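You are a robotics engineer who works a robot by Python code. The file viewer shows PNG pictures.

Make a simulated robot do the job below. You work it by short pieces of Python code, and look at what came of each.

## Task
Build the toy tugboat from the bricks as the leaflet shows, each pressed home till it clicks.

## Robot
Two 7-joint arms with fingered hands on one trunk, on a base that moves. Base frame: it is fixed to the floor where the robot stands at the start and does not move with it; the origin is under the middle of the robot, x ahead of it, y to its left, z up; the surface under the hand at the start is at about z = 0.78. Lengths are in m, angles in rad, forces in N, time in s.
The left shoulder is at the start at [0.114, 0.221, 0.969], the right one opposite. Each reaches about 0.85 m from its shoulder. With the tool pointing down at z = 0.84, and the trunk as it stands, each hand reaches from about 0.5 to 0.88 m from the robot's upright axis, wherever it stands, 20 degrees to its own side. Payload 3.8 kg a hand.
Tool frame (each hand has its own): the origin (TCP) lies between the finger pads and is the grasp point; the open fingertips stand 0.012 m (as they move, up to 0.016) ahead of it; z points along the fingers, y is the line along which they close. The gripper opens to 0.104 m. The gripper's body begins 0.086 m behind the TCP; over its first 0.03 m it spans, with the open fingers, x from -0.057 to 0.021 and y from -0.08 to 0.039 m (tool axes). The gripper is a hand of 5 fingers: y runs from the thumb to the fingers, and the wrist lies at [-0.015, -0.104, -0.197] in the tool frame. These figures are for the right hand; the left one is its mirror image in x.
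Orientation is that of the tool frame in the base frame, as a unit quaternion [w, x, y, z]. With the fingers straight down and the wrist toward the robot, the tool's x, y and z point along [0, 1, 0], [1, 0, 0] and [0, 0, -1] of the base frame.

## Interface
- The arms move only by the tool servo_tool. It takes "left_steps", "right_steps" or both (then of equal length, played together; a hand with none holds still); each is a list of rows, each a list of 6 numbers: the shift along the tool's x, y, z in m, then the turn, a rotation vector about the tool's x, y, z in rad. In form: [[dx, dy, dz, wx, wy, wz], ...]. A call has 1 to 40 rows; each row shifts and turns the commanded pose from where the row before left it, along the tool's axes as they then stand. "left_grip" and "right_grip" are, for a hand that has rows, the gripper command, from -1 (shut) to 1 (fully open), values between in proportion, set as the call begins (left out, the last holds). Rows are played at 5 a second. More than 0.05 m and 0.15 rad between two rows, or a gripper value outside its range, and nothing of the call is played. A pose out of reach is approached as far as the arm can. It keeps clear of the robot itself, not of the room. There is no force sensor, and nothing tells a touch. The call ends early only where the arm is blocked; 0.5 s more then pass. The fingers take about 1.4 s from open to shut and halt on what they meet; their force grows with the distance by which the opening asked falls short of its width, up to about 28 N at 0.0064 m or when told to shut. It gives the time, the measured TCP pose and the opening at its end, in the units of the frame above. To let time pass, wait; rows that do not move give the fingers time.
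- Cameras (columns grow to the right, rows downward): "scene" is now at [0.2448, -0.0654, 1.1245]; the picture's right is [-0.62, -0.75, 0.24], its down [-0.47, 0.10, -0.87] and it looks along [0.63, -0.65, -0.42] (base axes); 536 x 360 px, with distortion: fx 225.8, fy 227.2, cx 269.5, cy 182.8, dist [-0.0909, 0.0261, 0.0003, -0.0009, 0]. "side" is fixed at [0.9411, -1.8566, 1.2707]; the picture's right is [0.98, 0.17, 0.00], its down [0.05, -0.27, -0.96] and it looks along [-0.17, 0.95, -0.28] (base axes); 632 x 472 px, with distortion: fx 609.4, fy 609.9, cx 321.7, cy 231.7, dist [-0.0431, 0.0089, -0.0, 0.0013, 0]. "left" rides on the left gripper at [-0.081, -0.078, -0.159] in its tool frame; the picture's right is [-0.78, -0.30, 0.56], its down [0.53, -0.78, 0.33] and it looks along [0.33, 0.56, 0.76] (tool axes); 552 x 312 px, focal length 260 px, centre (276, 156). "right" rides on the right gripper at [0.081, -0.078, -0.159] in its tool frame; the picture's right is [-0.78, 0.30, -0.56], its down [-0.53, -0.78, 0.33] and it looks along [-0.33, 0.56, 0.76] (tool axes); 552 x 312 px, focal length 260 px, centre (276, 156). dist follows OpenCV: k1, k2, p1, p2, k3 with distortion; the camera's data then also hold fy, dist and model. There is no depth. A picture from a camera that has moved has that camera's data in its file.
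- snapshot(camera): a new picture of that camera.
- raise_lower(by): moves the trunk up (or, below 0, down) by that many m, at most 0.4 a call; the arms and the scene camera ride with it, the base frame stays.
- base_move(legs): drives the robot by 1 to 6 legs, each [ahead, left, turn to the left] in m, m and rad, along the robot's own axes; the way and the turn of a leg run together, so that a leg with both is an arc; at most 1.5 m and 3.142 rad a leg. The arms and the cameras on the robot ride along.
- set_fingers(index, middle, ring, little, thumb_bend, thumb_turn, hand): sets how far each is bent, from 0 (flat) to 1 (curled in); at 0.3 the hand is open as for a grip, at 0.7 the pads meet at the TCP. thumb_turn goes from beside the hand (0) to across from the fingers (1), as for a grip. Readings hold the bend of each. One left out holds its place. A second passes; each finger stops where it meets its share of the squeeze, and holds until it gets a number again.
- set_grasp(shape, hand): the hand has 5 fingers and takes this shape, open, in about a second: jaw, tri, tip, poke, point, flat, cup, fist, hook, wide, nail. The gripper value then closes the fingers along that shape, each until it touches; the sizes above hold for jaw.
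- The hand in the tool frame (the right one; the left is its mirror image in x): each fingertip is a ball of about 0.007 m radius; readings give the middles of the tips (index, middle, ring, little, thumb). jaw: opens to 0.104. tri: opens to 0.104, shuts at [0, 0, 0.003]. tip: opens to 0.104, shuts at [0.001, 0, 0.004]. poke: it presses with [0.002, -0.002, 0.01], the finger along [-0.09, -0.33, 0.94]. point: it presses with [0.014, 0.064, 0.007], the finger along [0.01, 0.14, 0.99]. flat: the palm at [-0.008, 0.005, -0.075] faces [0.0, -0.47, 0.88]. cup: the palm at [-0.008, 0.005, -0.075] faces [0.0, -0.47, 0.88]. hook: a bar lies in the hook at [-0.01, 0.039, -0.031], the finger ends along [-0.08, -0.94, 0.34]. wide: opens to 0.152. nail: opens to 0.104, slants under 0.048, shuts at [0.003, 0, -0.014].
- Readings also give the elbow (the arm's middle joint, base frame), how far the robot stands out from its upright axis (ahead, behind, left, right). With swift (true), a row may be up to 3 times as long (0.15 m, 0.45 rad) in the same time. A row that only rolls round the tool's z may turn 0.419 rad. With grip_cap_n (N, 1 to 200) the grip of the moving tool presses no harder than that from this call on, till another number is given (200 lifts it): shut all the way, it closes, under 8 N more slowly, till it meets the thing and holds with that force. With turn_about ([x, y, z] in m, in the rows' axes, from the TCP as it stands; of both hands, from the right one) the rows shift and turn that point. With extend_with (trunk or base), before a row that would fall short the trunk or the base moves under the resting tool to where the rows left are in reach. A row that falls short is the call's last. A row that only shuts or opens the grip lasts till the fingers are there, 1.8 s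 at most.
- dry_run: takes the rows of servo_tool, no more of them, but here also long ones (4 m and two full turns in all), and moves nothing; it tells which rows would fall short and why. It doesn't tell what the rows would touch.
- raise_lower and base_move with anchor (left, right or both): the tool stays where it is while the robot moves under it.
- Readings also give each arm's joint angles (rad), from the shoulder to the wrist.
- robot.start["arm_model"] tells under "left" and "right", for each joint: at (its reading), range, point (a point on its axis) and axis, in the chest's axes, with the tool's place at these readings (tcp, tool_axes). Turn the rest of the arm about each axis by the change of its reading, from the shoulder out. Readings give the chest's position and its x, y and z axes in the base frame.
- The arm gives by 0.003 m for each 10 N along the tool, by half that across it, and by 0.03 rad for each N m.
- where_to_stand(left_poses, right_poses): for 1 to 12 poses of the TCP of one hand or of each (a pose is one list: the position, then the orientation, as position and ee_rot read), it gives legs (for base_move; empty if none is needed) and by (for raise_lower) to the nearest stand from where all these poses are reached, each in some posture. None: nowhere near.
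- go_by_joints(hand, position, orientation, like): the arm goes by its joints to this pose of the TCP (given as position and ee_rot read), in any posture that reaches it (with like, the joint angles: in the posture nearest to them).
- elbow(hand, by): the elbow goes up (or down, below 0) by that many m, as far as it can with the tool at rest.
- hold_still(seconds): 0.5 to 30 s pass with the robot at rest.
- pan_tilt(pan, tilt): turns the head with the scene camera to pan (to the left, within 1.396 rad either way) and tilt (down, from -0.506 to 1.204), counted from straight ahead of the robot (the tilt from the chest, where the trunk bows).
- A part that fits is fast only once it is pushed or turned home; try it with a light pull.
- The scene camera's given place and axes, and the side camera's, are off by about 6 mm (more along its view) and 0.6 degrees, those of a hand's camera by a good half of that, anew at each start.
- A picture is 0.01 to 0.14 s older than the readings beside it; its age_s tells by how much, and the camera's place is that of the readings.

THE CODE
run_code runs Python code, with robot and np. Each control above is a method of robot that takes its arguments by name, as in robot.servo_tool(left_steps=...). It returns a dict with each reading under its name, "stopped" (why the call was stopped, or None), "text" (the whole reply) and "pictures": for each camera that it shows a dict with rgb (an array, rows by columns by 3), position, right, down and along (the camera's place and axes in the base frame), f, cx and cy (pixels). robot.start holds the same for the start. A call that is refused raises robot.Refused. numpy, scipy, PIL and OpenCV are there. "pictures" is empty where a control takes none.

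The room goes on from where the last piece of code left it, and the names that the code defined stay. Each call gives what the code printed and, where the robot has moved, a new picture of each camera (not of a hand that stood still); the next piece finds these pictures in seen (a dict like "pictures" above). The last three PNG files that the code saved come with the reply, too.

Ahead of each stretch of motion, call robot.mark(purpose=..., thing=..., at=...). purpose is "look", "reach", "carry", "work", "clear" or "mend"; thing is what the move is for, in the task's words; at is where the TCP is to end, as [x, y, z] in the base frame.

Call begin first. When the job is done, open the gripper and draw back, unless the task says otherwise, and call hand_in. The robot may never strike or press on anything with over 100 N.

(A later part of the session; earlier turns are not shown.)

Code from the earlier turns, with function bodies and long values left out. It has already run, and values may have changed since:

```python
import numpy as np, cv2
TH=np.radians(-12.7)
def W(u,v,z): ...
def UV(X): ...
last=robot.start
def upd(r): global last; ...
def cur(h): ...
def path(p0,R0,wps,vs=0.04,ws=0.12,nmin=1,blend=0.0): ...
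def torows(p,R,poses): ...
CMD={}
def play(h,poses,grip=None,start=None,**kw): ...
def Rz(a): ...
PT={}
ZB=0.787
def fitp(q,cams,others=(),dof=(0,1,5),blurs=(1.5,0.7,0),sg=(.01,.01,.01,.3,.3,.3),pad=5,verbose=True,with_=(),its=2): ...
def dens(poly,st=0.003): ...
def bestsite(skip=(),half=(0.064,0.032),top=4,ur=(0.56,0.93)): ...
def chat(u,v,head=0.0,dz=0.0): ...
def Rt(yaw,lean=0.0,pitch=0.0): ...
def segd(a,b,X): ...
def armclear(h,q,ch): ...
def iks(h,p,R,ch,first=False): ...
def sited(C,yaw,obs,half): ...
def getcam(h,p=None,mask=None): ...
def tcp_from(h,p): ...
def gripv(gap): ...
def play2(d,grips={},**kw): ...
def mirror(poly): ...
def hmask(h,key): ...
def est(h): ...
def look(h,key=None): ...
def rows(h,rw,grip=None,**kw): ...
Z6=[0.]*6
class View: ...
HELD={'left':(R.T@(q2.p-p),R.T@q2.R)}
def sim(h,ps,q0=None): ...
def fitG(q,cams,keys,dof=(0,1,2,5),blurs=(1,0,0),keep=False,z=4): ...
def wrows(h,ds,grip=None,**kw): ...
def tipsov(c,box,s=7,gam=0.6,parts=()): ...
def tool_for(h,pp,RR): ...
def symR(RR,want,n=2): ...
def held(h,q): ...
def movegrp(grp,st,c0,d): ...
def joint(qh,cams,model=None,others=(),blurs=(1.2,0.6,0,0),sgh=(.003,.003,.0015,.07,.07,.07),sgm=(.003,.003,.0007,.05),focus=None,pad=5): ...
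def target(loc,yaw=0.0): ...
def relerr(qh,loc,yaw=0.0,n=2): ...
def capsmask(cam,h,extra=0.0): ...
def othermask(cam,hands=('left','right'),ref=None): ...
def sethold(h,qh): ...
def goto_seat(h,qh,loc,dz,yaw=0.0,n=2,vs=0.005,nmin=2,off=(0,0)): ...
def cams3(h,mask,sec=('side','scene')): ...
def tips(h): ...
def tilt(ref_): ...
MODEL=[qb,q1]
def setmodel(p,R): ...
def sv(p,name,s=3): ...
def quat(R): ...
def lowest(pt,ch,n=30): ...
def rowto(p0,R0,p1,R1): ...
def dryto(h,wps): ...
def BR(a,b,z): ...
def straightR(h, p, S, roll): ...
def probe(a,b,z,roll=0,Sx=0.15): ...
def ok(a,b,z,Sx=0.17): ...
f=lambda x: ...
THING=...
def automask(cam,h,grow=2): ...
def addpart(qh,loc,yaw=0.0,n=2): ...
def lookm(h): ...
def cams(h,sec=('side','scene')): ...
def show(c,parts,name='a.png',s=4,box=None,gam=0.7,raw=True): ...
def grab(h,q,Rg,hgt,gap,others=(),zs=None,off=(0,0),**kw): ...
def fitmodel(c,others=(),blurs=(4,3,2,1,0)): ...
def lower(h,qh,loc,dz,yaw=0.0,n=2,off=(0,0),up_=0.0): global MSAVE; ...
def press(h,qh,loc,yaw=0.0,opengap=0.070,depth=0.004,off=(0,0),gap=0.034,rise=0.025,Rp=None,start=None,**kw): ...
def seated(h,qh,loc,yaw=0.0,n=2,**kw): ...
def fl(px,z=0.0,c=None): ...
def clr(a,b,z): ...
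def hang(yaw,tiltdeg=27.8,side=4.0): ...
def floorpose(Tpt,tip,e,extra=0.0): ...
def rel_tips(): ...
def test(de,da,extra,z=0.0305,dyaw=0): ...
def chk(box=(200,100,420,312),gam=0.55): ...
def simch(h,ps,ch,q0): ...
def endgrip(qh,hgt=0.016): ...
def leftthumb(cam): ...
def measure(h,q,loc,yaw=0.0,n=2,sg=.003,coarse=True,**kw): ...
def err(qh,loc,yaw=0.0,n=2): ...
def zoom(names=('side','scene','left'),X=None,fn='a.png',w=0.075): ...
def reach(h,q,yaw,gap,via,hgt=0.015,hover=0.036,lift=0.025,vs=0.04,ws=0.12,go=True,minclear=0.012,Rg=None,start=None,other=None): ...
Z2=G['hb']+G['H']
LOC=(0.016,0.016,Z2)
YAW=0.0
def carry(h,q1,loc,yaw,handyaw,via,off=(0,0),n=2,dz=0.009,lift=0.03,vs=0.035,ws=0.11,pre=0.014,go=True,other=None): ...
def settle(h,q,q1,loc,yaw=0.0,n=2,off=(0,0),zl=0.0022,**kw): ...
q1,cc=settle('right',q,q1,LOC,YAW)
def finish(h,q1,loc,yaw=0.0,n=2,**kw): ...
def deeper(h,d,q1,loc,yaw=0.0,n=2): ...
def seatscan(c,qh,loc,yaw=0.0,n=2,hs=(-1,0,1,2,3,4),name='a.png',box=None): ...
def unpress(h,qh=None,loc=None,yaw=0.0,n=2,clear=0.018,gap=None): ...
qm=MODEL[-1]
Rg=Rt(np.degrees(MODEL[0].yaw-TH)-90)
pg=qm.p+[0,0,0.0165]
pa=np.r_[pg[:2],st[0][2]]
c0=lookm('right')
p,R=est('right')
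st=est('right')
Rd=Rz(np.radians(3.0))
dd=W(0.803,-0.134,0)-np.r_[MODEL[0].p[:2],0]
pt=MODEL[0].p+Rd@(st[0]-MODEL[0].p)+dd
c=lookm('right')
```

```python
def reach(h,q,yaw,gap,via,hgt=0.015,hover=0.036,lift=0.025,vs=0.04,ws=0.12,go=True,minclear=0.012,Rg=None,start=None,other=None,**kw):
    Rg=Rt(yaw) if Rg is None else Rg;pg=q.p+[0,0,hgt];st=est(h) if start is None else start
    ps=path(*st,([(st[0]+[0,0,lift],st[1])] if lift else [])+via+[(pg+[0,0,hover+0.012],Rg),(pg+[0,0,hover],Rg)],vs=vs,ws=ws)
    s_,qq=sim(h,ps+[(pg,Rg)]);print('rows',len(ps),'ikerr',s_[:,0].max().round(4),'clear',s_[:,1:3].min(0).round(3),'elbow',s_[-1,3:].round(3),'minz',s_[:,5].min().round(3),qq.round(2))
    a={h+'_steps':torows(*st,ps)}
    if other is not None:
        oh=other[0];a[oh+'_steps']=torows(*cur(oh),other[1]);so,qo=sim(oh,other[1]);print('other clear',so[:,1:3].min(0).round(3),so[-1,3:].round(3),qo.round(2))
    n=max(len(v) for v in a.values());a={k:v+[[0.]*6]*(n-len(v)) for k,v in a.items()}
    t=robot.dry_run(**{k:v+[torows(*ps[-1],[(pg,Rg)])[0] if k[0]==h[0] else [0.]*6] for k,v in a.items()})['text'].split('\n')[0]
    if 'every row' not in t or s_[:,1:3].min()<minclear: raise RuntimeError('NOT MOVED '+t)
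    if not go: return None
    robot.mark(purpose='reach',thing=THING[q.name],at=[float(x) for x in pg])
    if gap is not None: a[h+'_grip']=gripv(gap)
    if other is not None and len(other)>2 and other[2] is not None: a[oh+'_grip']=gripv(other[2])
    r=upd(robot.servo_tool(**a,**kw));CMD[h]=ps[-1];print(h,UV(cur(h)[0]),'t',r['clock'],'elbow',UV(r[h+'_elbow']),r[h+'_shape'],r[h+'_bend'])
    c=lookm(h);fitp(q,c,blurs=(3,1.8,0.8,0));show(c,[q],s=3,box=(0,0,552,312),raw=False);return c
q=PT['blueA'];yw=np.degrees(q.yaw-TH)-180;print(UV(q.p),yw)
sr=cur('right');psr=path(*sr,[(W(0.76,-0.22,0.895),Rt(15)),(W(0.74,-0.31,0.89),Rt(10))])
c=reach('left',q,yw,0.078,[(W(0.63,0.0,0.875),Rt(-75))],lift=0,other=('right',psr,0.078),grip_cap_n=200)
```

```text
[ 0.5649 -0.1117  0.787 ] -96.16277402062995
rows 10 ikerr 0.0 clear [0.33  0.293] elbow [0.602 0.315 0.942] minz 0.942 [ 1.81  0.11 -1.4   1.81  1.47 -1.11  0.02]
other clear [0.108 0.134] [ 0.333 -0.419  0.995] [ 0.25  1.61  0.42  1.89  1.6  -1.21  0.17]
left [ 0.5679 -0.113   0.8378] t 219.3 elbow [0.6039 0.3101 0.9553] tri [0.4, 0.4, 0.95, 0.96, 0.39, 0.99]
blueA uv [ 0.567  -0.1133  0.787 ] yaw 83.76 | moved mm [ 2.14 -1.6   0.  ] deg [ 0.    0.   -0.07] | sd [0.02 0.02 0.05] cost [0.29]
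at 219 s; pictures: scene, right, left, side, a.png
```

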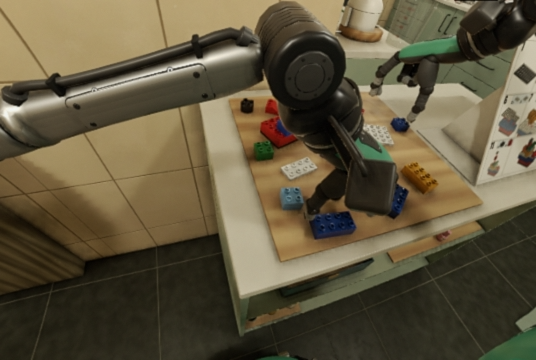

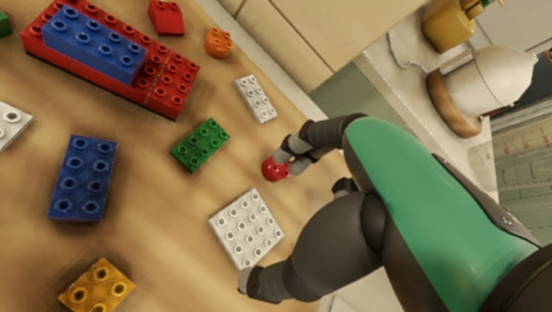

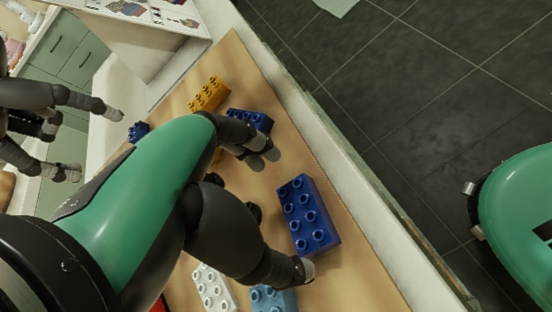

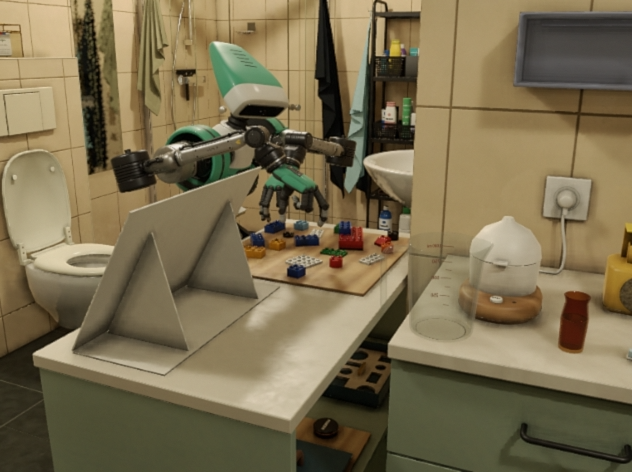

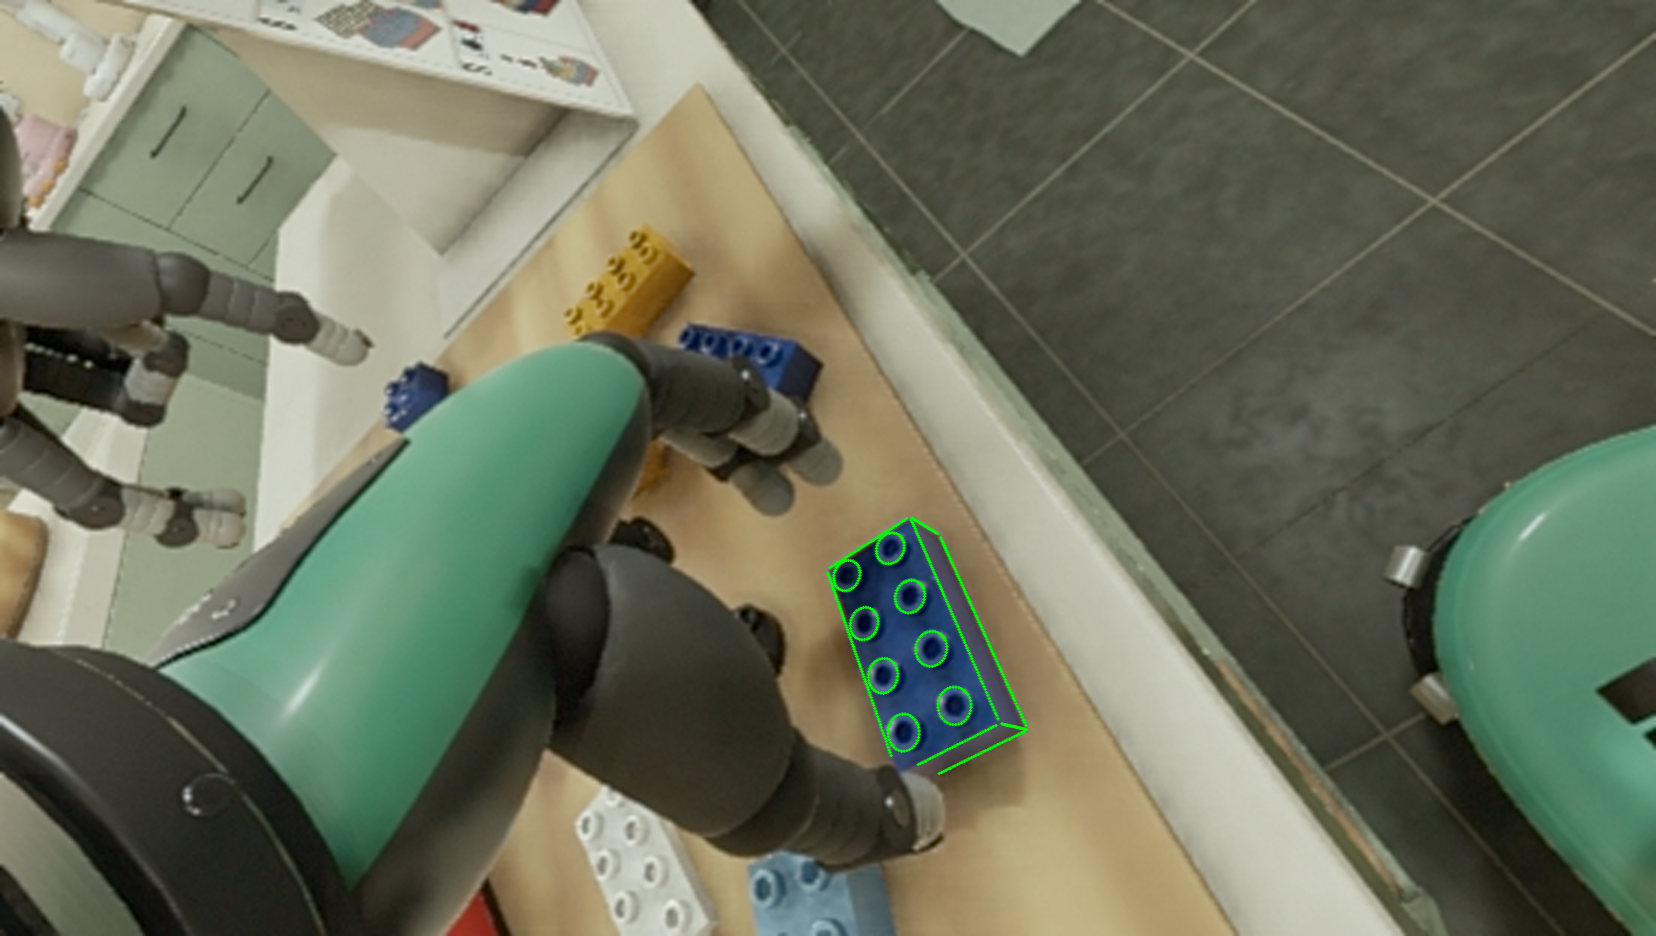

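```python
Rg=Rt(np.degrees(q.yaw-TH)-180)
q1,c=grab('left',q,Rg,0.015,0.055);show(c,[q1],'b.png')
LOC=(0.016,-0.016,Z2);YAW=0.0
carry('left',q1,LOC,YAW,-70,[(W(0.68,-0.115,0.868),Rt(-82))],lift=0.035,off=(0,-0.003),pre=0.024,dz=0.011)
q1,cc=measure('left',q,LOC,YAW,sec=('right','side','scene'));show(cc[0],MODEL+[q1]);show(cc[1],MODEL+[q1],'c.png',box=(0,0,230,170))
```

```text
left at [ 0.5667 -0.1117  0.803 ] err mm [-0.3  1.5  1. ] deg [-0.24  0.1   0.07] gap 0.0792 t 220.7
blueA uv [ 0.5674 -0.1115  0.787 ] yaw 83.77 | moved mm [0.35 1.82 0.  ] deg [0.   0.   0.01] | sd [0.02 0.03 0.06] cost [0.28]
in tool [ 1.   0.6 15.6] elbow [0.5998 0.3171 0.9419]
left at [ 0.5672 -0.112   0.8015] gap 0.057 t 221.6
[[-9.7, 34.3, 4.5], [8.9, 34.6, 3.8], [-0.9, -36.1, 2.9]]
blueA uv [ 0.5661 -0.1111  0.787 ] yaw 83.74 | moved mm [-1.3   0.32  0.  ] deg [ 0.29 -0.82 -0.03] | sd [0.04 0.07 0.15 0.12 0.08] cost [0.2]
held [-0.4 -0.8 15.5]
rows 13 ikerr 0.0002 clear [0.328 0.293] elbow [0.596 0.245 0.977] minz 0.95 [ 1.91 -0.14 -1.3   0.87  1.53 -1.13 -0.24]
left [ 0.8168 -0.116   0.8379] t 224.8 [[-9.1, 34.4, 4.4], [7.6, 34.3, 4.4], [-0.9, -36.1, 2.9]] elbow [0.5943 0.2476 0.998 ]
model [ 0.8046 -0.134   0.7868] 110.09 moved [ 0.98  0.73 -0.24] 0.57 | held moved [-0.52 -0.42 -0.84] [-1.6   1.39 -0.19] sd [0.05 0.05 0.06] [0.14 0.13 0.1 ] cams [11.1  1.4 -0.7  1.9 -2.7 -4.7] [0.38, 0.29, 0.54, 0.34]
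blueA vs seat (model axes) mm [-2.59 -1.16  8.24] deg [ 1.87  0.85 -0.66]
held [-1.3 -0.4 16.3]
at 225 s; pictures: scene, left, side, b.png, a.png, c.png
```

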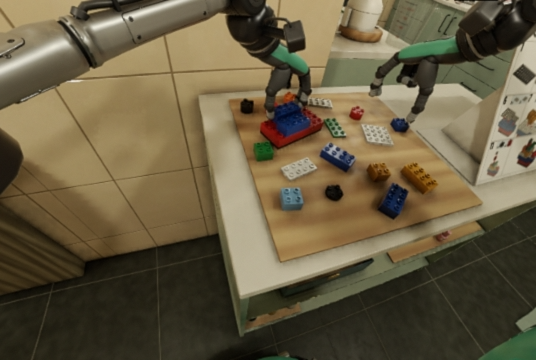

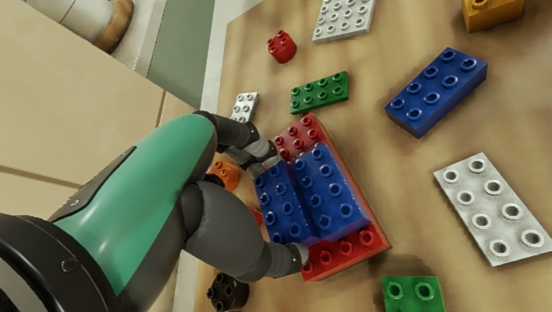

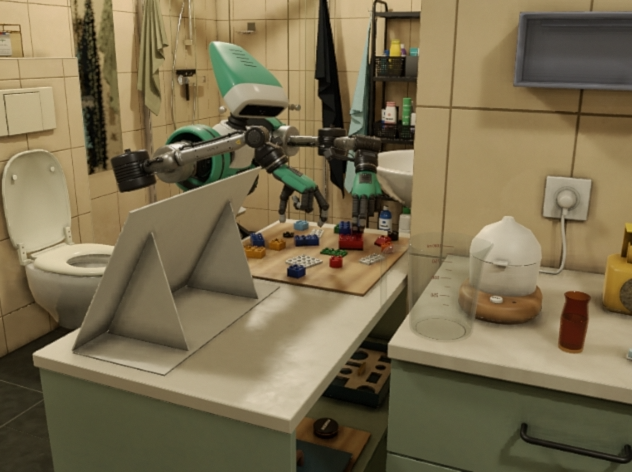

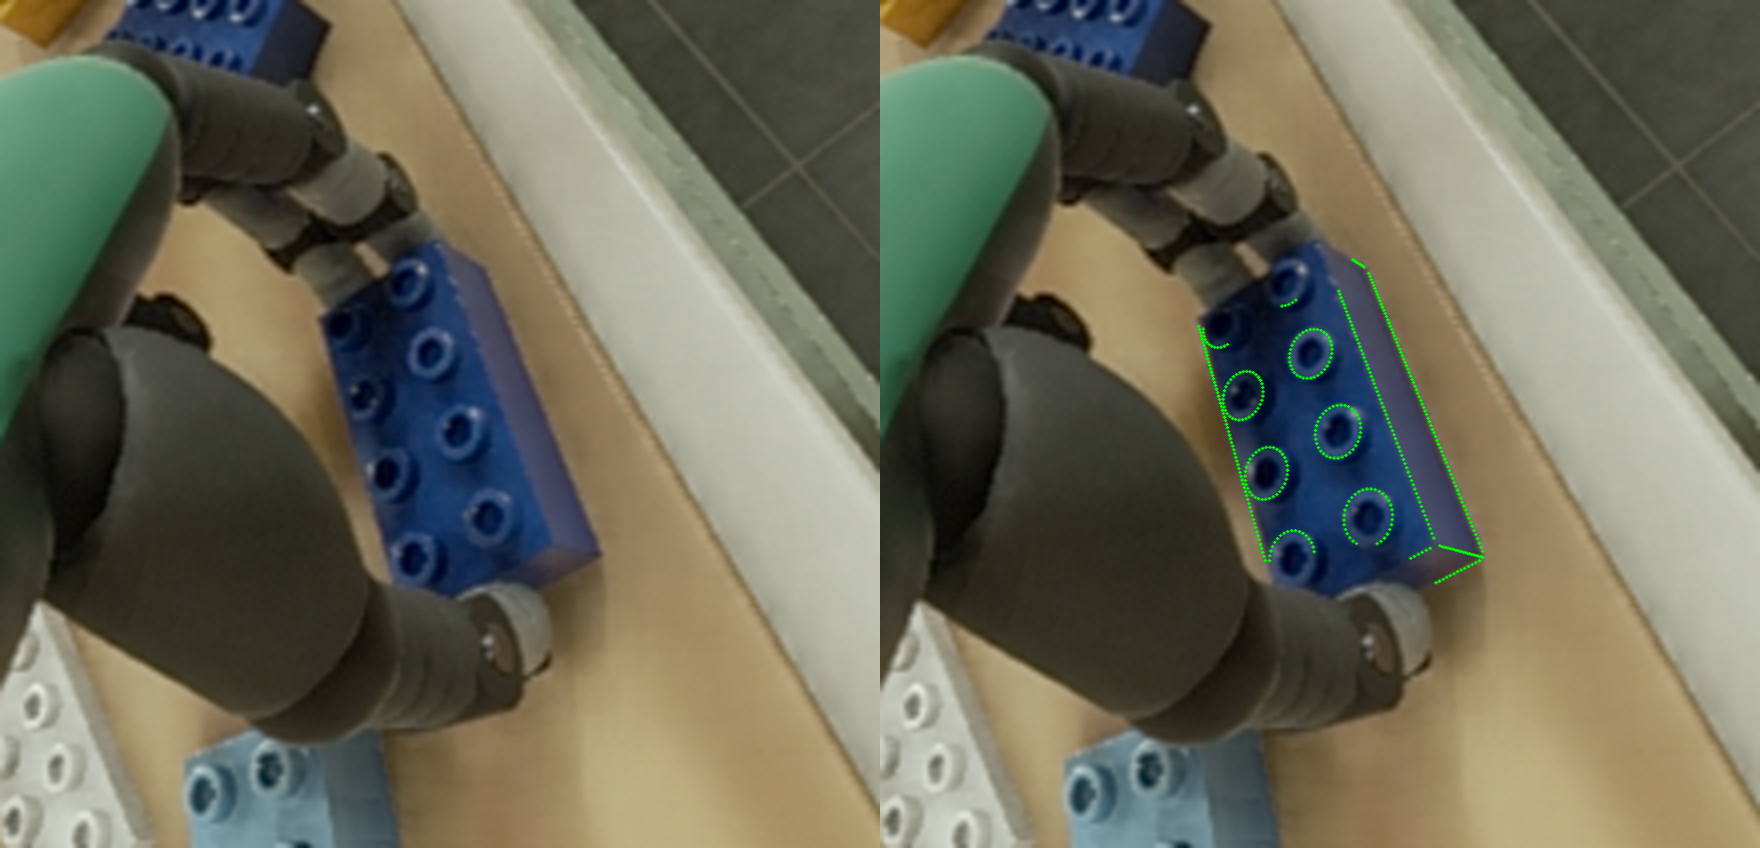

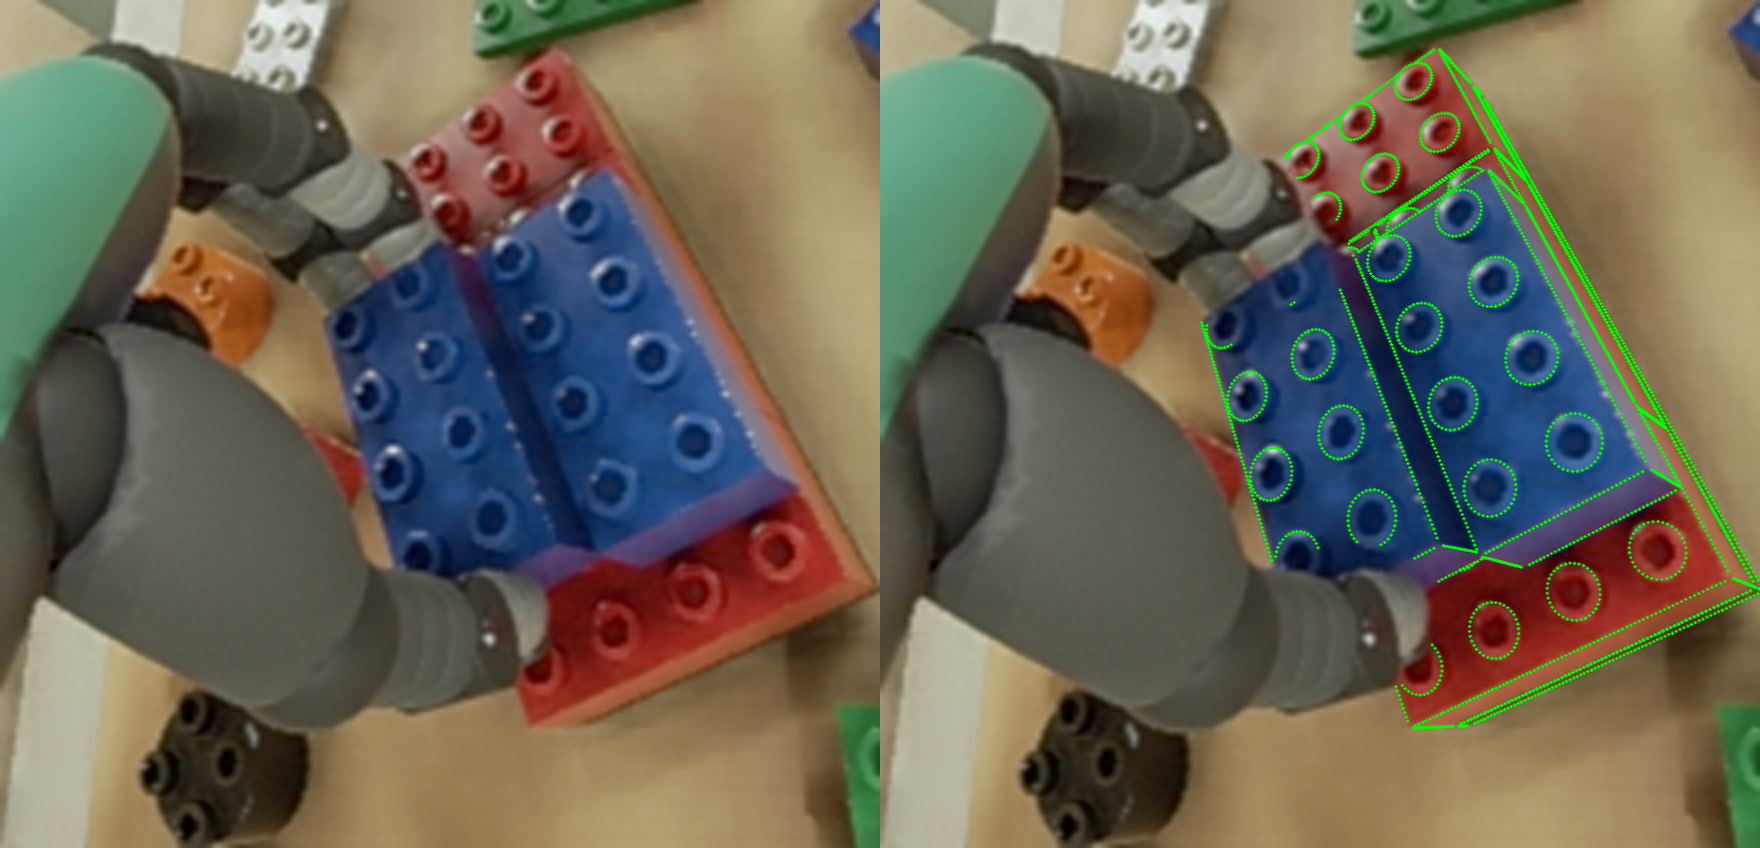

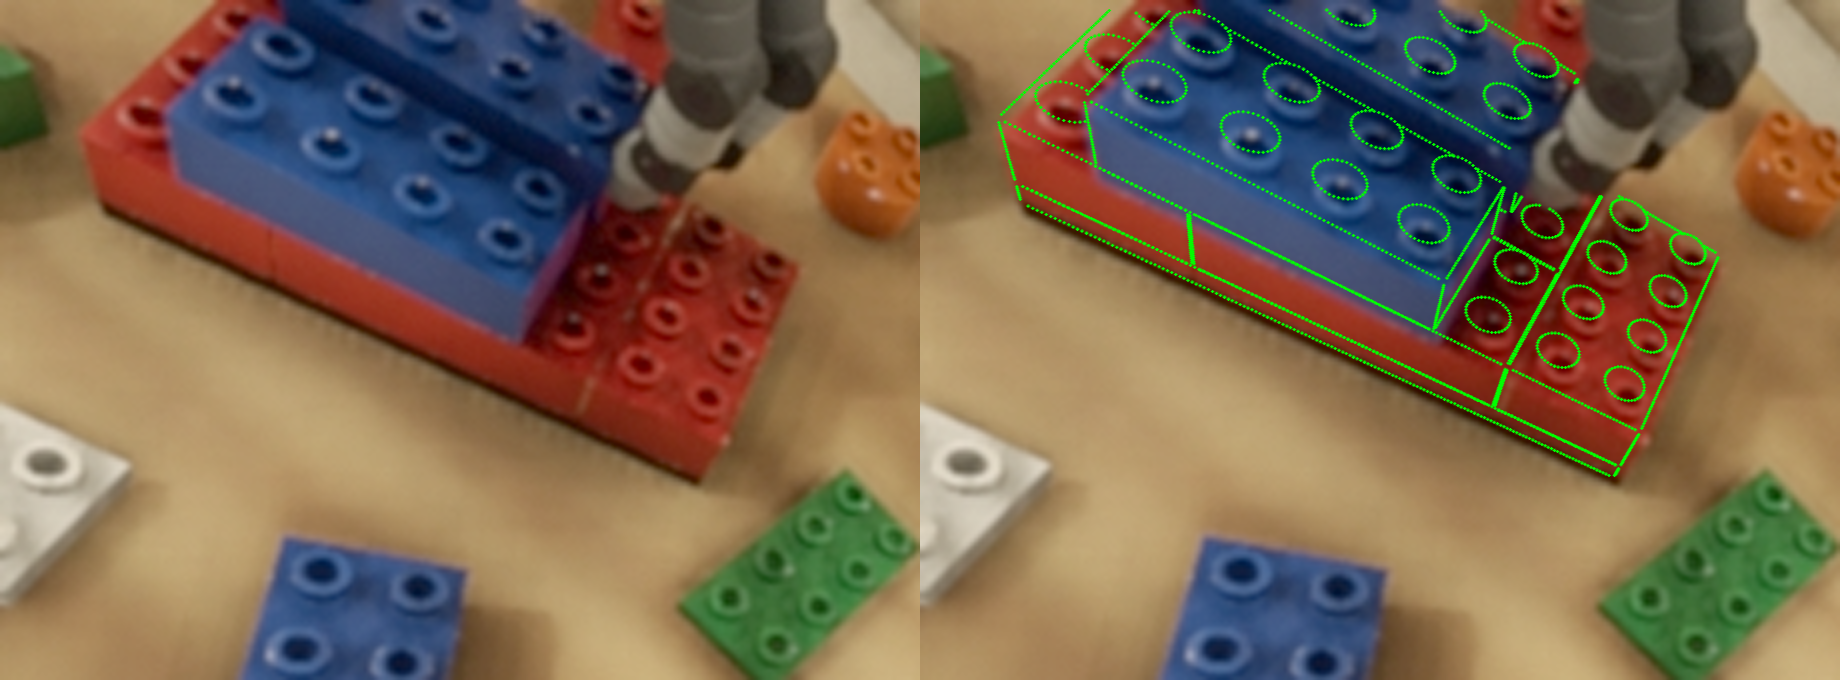

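```python
SL=('right','side','scene')
q1,cc=settle('left',q,q1,LOC,YAW,off=(0,-0.0001),sec=SL)
```

```text
left at [ 0.8151 -0.1146  0.8381] err mm [-0.2 -1.   2.1] deg [-0.21 -0.02  0.17] gap 0.0549 t 225.9
model [ 0.8031 -0.1347  0.7876] 110.36 moved [-1.48 -0.76  0.88] 0.27 | held moved [0.04 0.01 0.08] [ 1.13 -1.22  0.4 ] sd [0.07 0.06 0.09] [0.16 0.13 0.1 ] cams [ 2.5 -3.2 -0.2  1.  -2.1 -2.6] [0.43, 0.49, 0.6, 0.34]
blueA vs seat (model axes) mm [ 0.89 -0.16  8.18] deg [-1.52 -0.72  0.28]
held [-1.  -0.5 16.2]
left at [ 0.8169 -0.1149  0.8301] err mm [ 3.1 -0.7 -1.6] deg [-0.31 -0.29  0.2 ] gap 0.0547 t 227.2
[[-9.1, 34.4, 4.4], [7.6, 34.3, 4.4], [-0.9, -36.1, 2.9]]
model [ 0.8027 -0.1357  0.7863] 110.16 moved [-0.41 -0.98 -1.34] -0.2 | held moved [-0.46 -0.11  2.33] [-1.47  3.74 -0.99] sd [0.05 0.05 0.07] [0.15 0.11 0.11] cams [ 2.7 -0.9 -1.1  0.4 -5.5 -0.5] [0.36, 0.34, 0.59, 0.35]
blueA vs seat (model axes) mm [-0.1   0.01  4.23] deg [ 3.86  0.32 -0.46]
held [-2.1 -0.5 13.9]
at 227 s; pictures: scene, left, side, a.png
```

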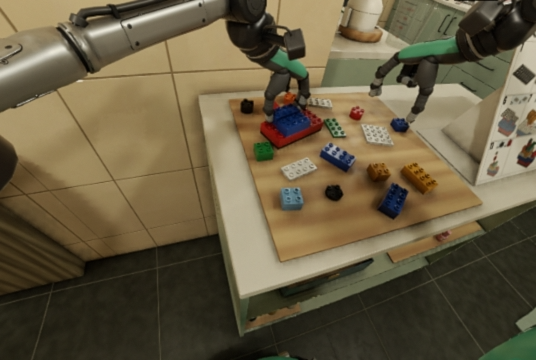

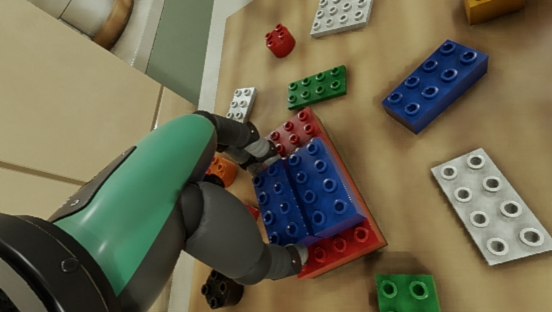

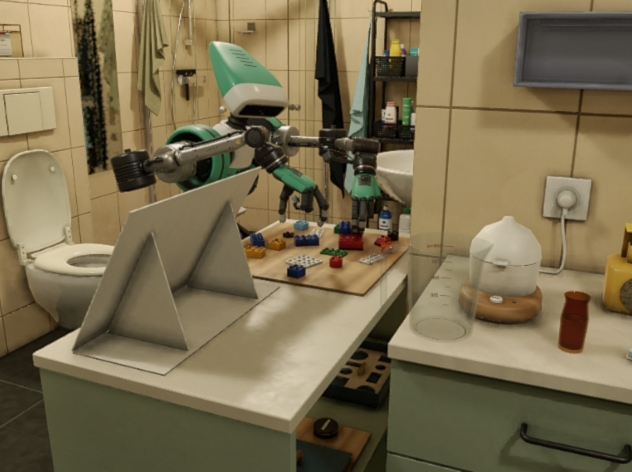

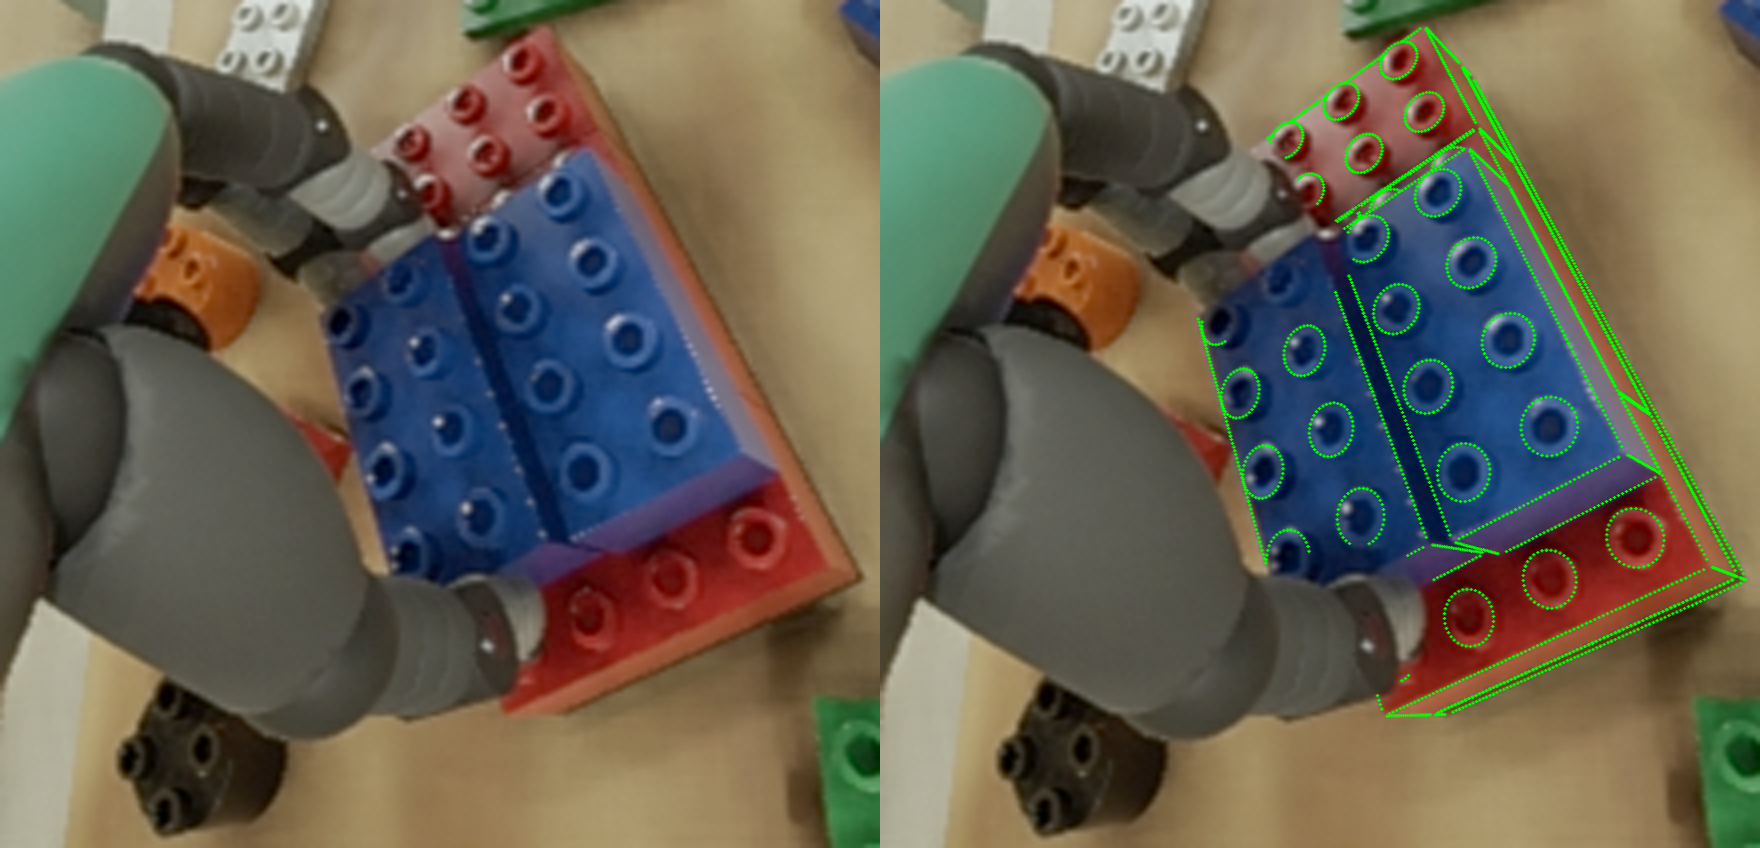

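```python
def release(h,qh,loc,yaw=0.0,n=2,opengap=0.070,rise=0.025,off=(0,0),Rp=None,sec=('side','scene'),**kw):
    tp,TR=target(loc,yaw);top=ZB+loc[2]+qh.h;st=est(h)
    if Rp is None: Rp=Rt(np.degrees(np.arctan2(st[1][1,1],st[1][0,1])-TH))
    pc=np.r_[(tp+MODEL[0].R@[off[0],off[1],0])[:2],top+rise]
    robot.mark(purpose='work',thing=THING.get(qh.name,qh.name),at=[float(pc[0]),float(pc[1]),float(top+0.012)])
    dz=pc[2]-st[0][2]
    play(h,[(st[0],st[1]),(st[0]+[0,0,0.15*dz],st[1]),(st[0]+[0,0,0.7*dz],st[1]),(pc,Rp)],gripv(opengap),start=st,**kw)
    cc=cams(h,sec=sec);joint(qh,cc,sgh=(.002,.002,.002,.07,.07,.05));relerr(qh,loc,yaw,n);show(cc[0],MODEL+[qh]);return cc
def push(h,qh,loc,yaw=0.0,n=2,gap=0.034,depth=0.004,off=(0,0),Rp=None):
    tp,TR=target(loc,yaw);top=ZB+loc[2]+qh.h;st=est(h);Rp=st[1] if Rp is None else Rp
    pc=(tp+MODEL[0].R@[off[0],off[1],0])[:2];zt=top-depth;z0=st[0][2]
    nw=int(np.ceil(abs(last[h+'_finger_gap']-gap)/0.104*1.4/0.2))
    zs=[z0]*max(1,nw-1)+list(np.linspace(z0,zt,7)[1:])+[zt]
    play(h,[(np.r_[pc,z],Rp) for z in zs],gripv(gap),start=st)
    print('pressed: TCP over seated top %.1f mm, lag %.1f'%((est(h)[0][2]-top)*1e3,(est(h)[0][2]-zt)*1e3),tips(h))
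    c=lookm(h);seatscan(c,qh,loc,yaw,n);return c
cc=release('left',q1,LOC,YAW,sec=SL)
```

```text
left at [ 0.815  -0.1144  0.8566] err mm [ 2.8  0.8 -0.2] deg [-0.54  0.2  -0.13] gap 0.0694 t 229.4
model [ 0.8042 -0.134   0.7864] 110.17 moved [1.43 1.7  0.14] 0.01 | held moved [1.26 1.77 0.2 ] [ 0.72 -0.97  0.44] sd [0.04 0.03 0.06] [0.09 0.1  0.07] cams [10.7 -0.6 -0.9  1.6 -3.3 -4.5] [0.36, 0.29, 0.6, 0.34]
blueA vs seat (model axes) mm [ 0.08 -0.05  4.28] deg [ 2.7  -0.01 -0.02]
at 229 s; pictures: scene, left, side, a.png
```

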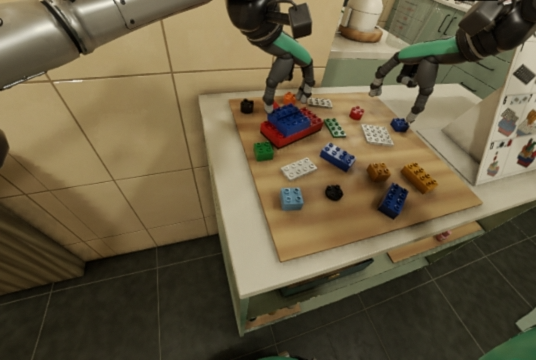

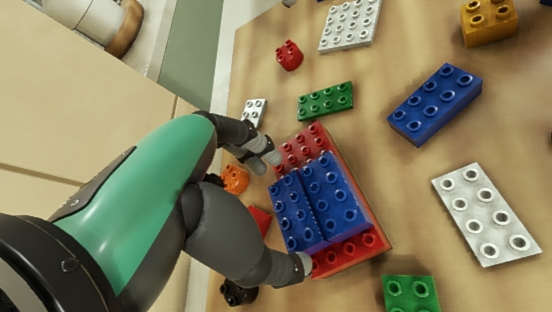

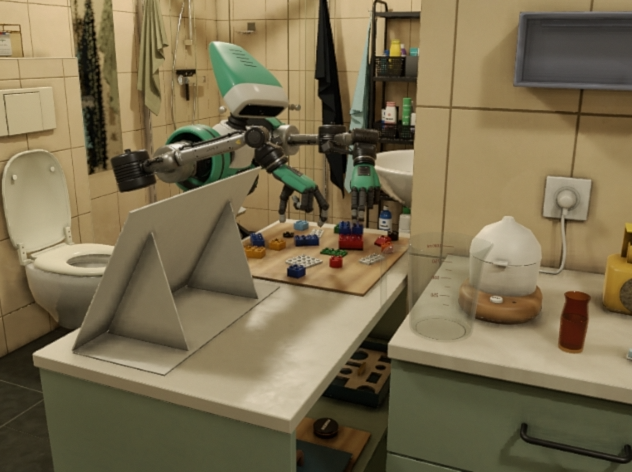

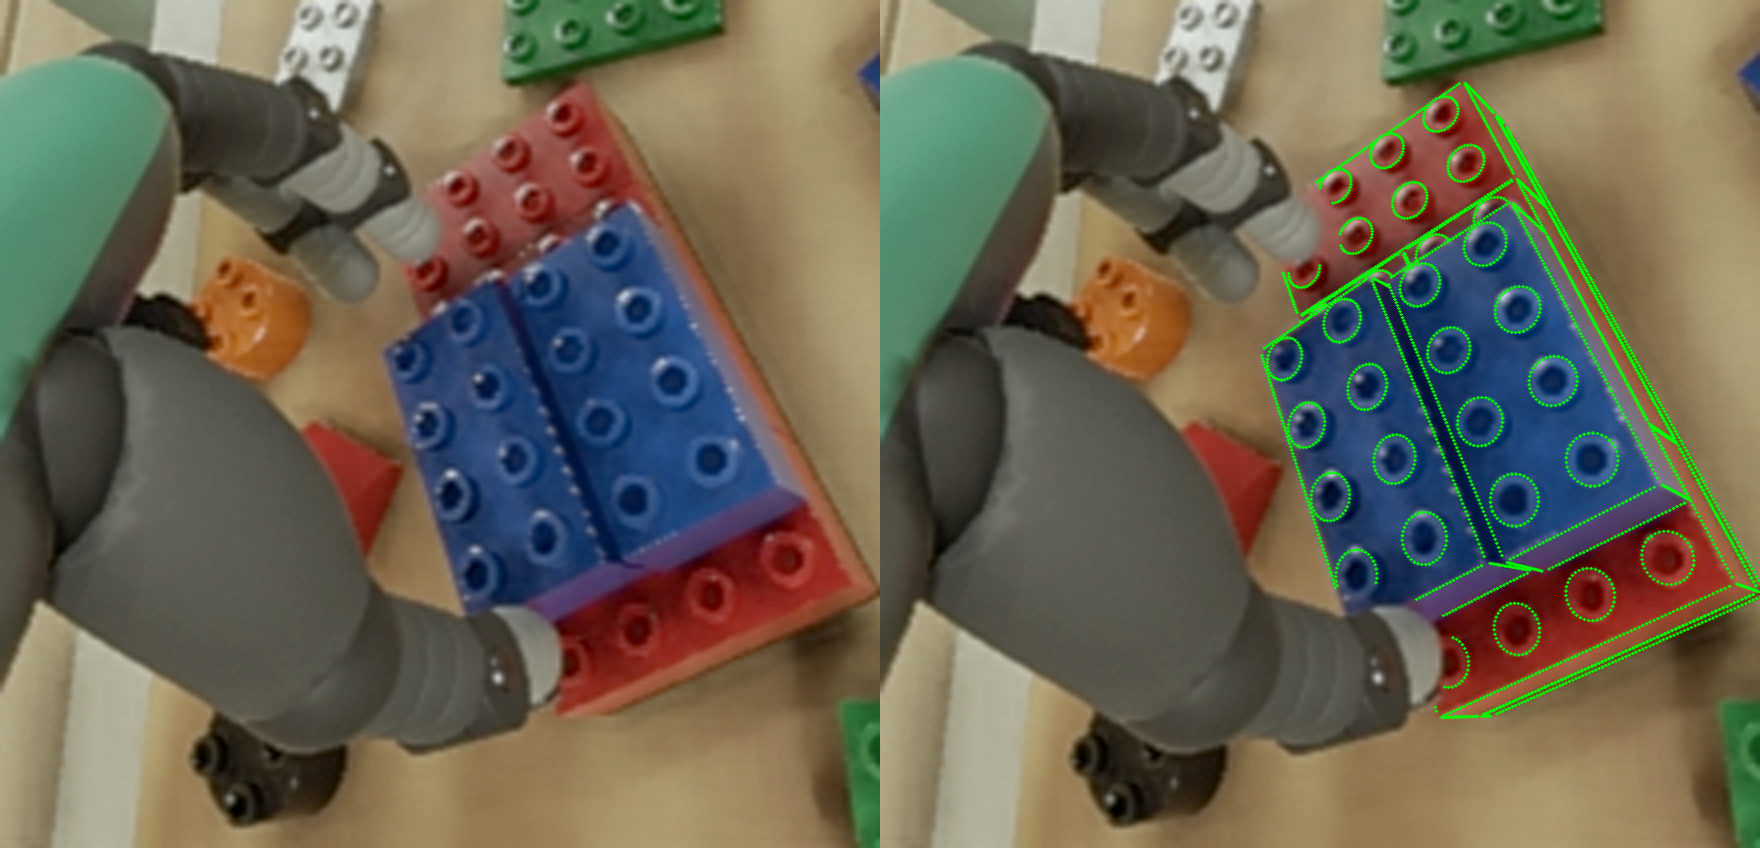

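```python
c=push('left',q1,LOC,YAW,off=(0,0.001));zoom(('side','scene','right'),X=MODEL[0].p+[0,0,0.035],fn='b.png')
```

```text
left at [ 0.8122 -0.1157  0.8478] err mm [-0.5 -1.8 20. ] deg [-1.05 -0.41  0.13] gap 0.0385 t 231.6
pressed: TCP over seated top 14.7 mm, lag 18.7 [[-8.6, 27.0, 3.9], [9.3, 22.8, 1.1], [1.0, -26.0, 2.5]]
seat scan [(-1, 0.423), (0, 0.406), (1, 0.407), (2, 0.42), (3, 0.429), (4, 0.429)]
at 232 s; pictures: scene, left, side, a.png, b.png
```

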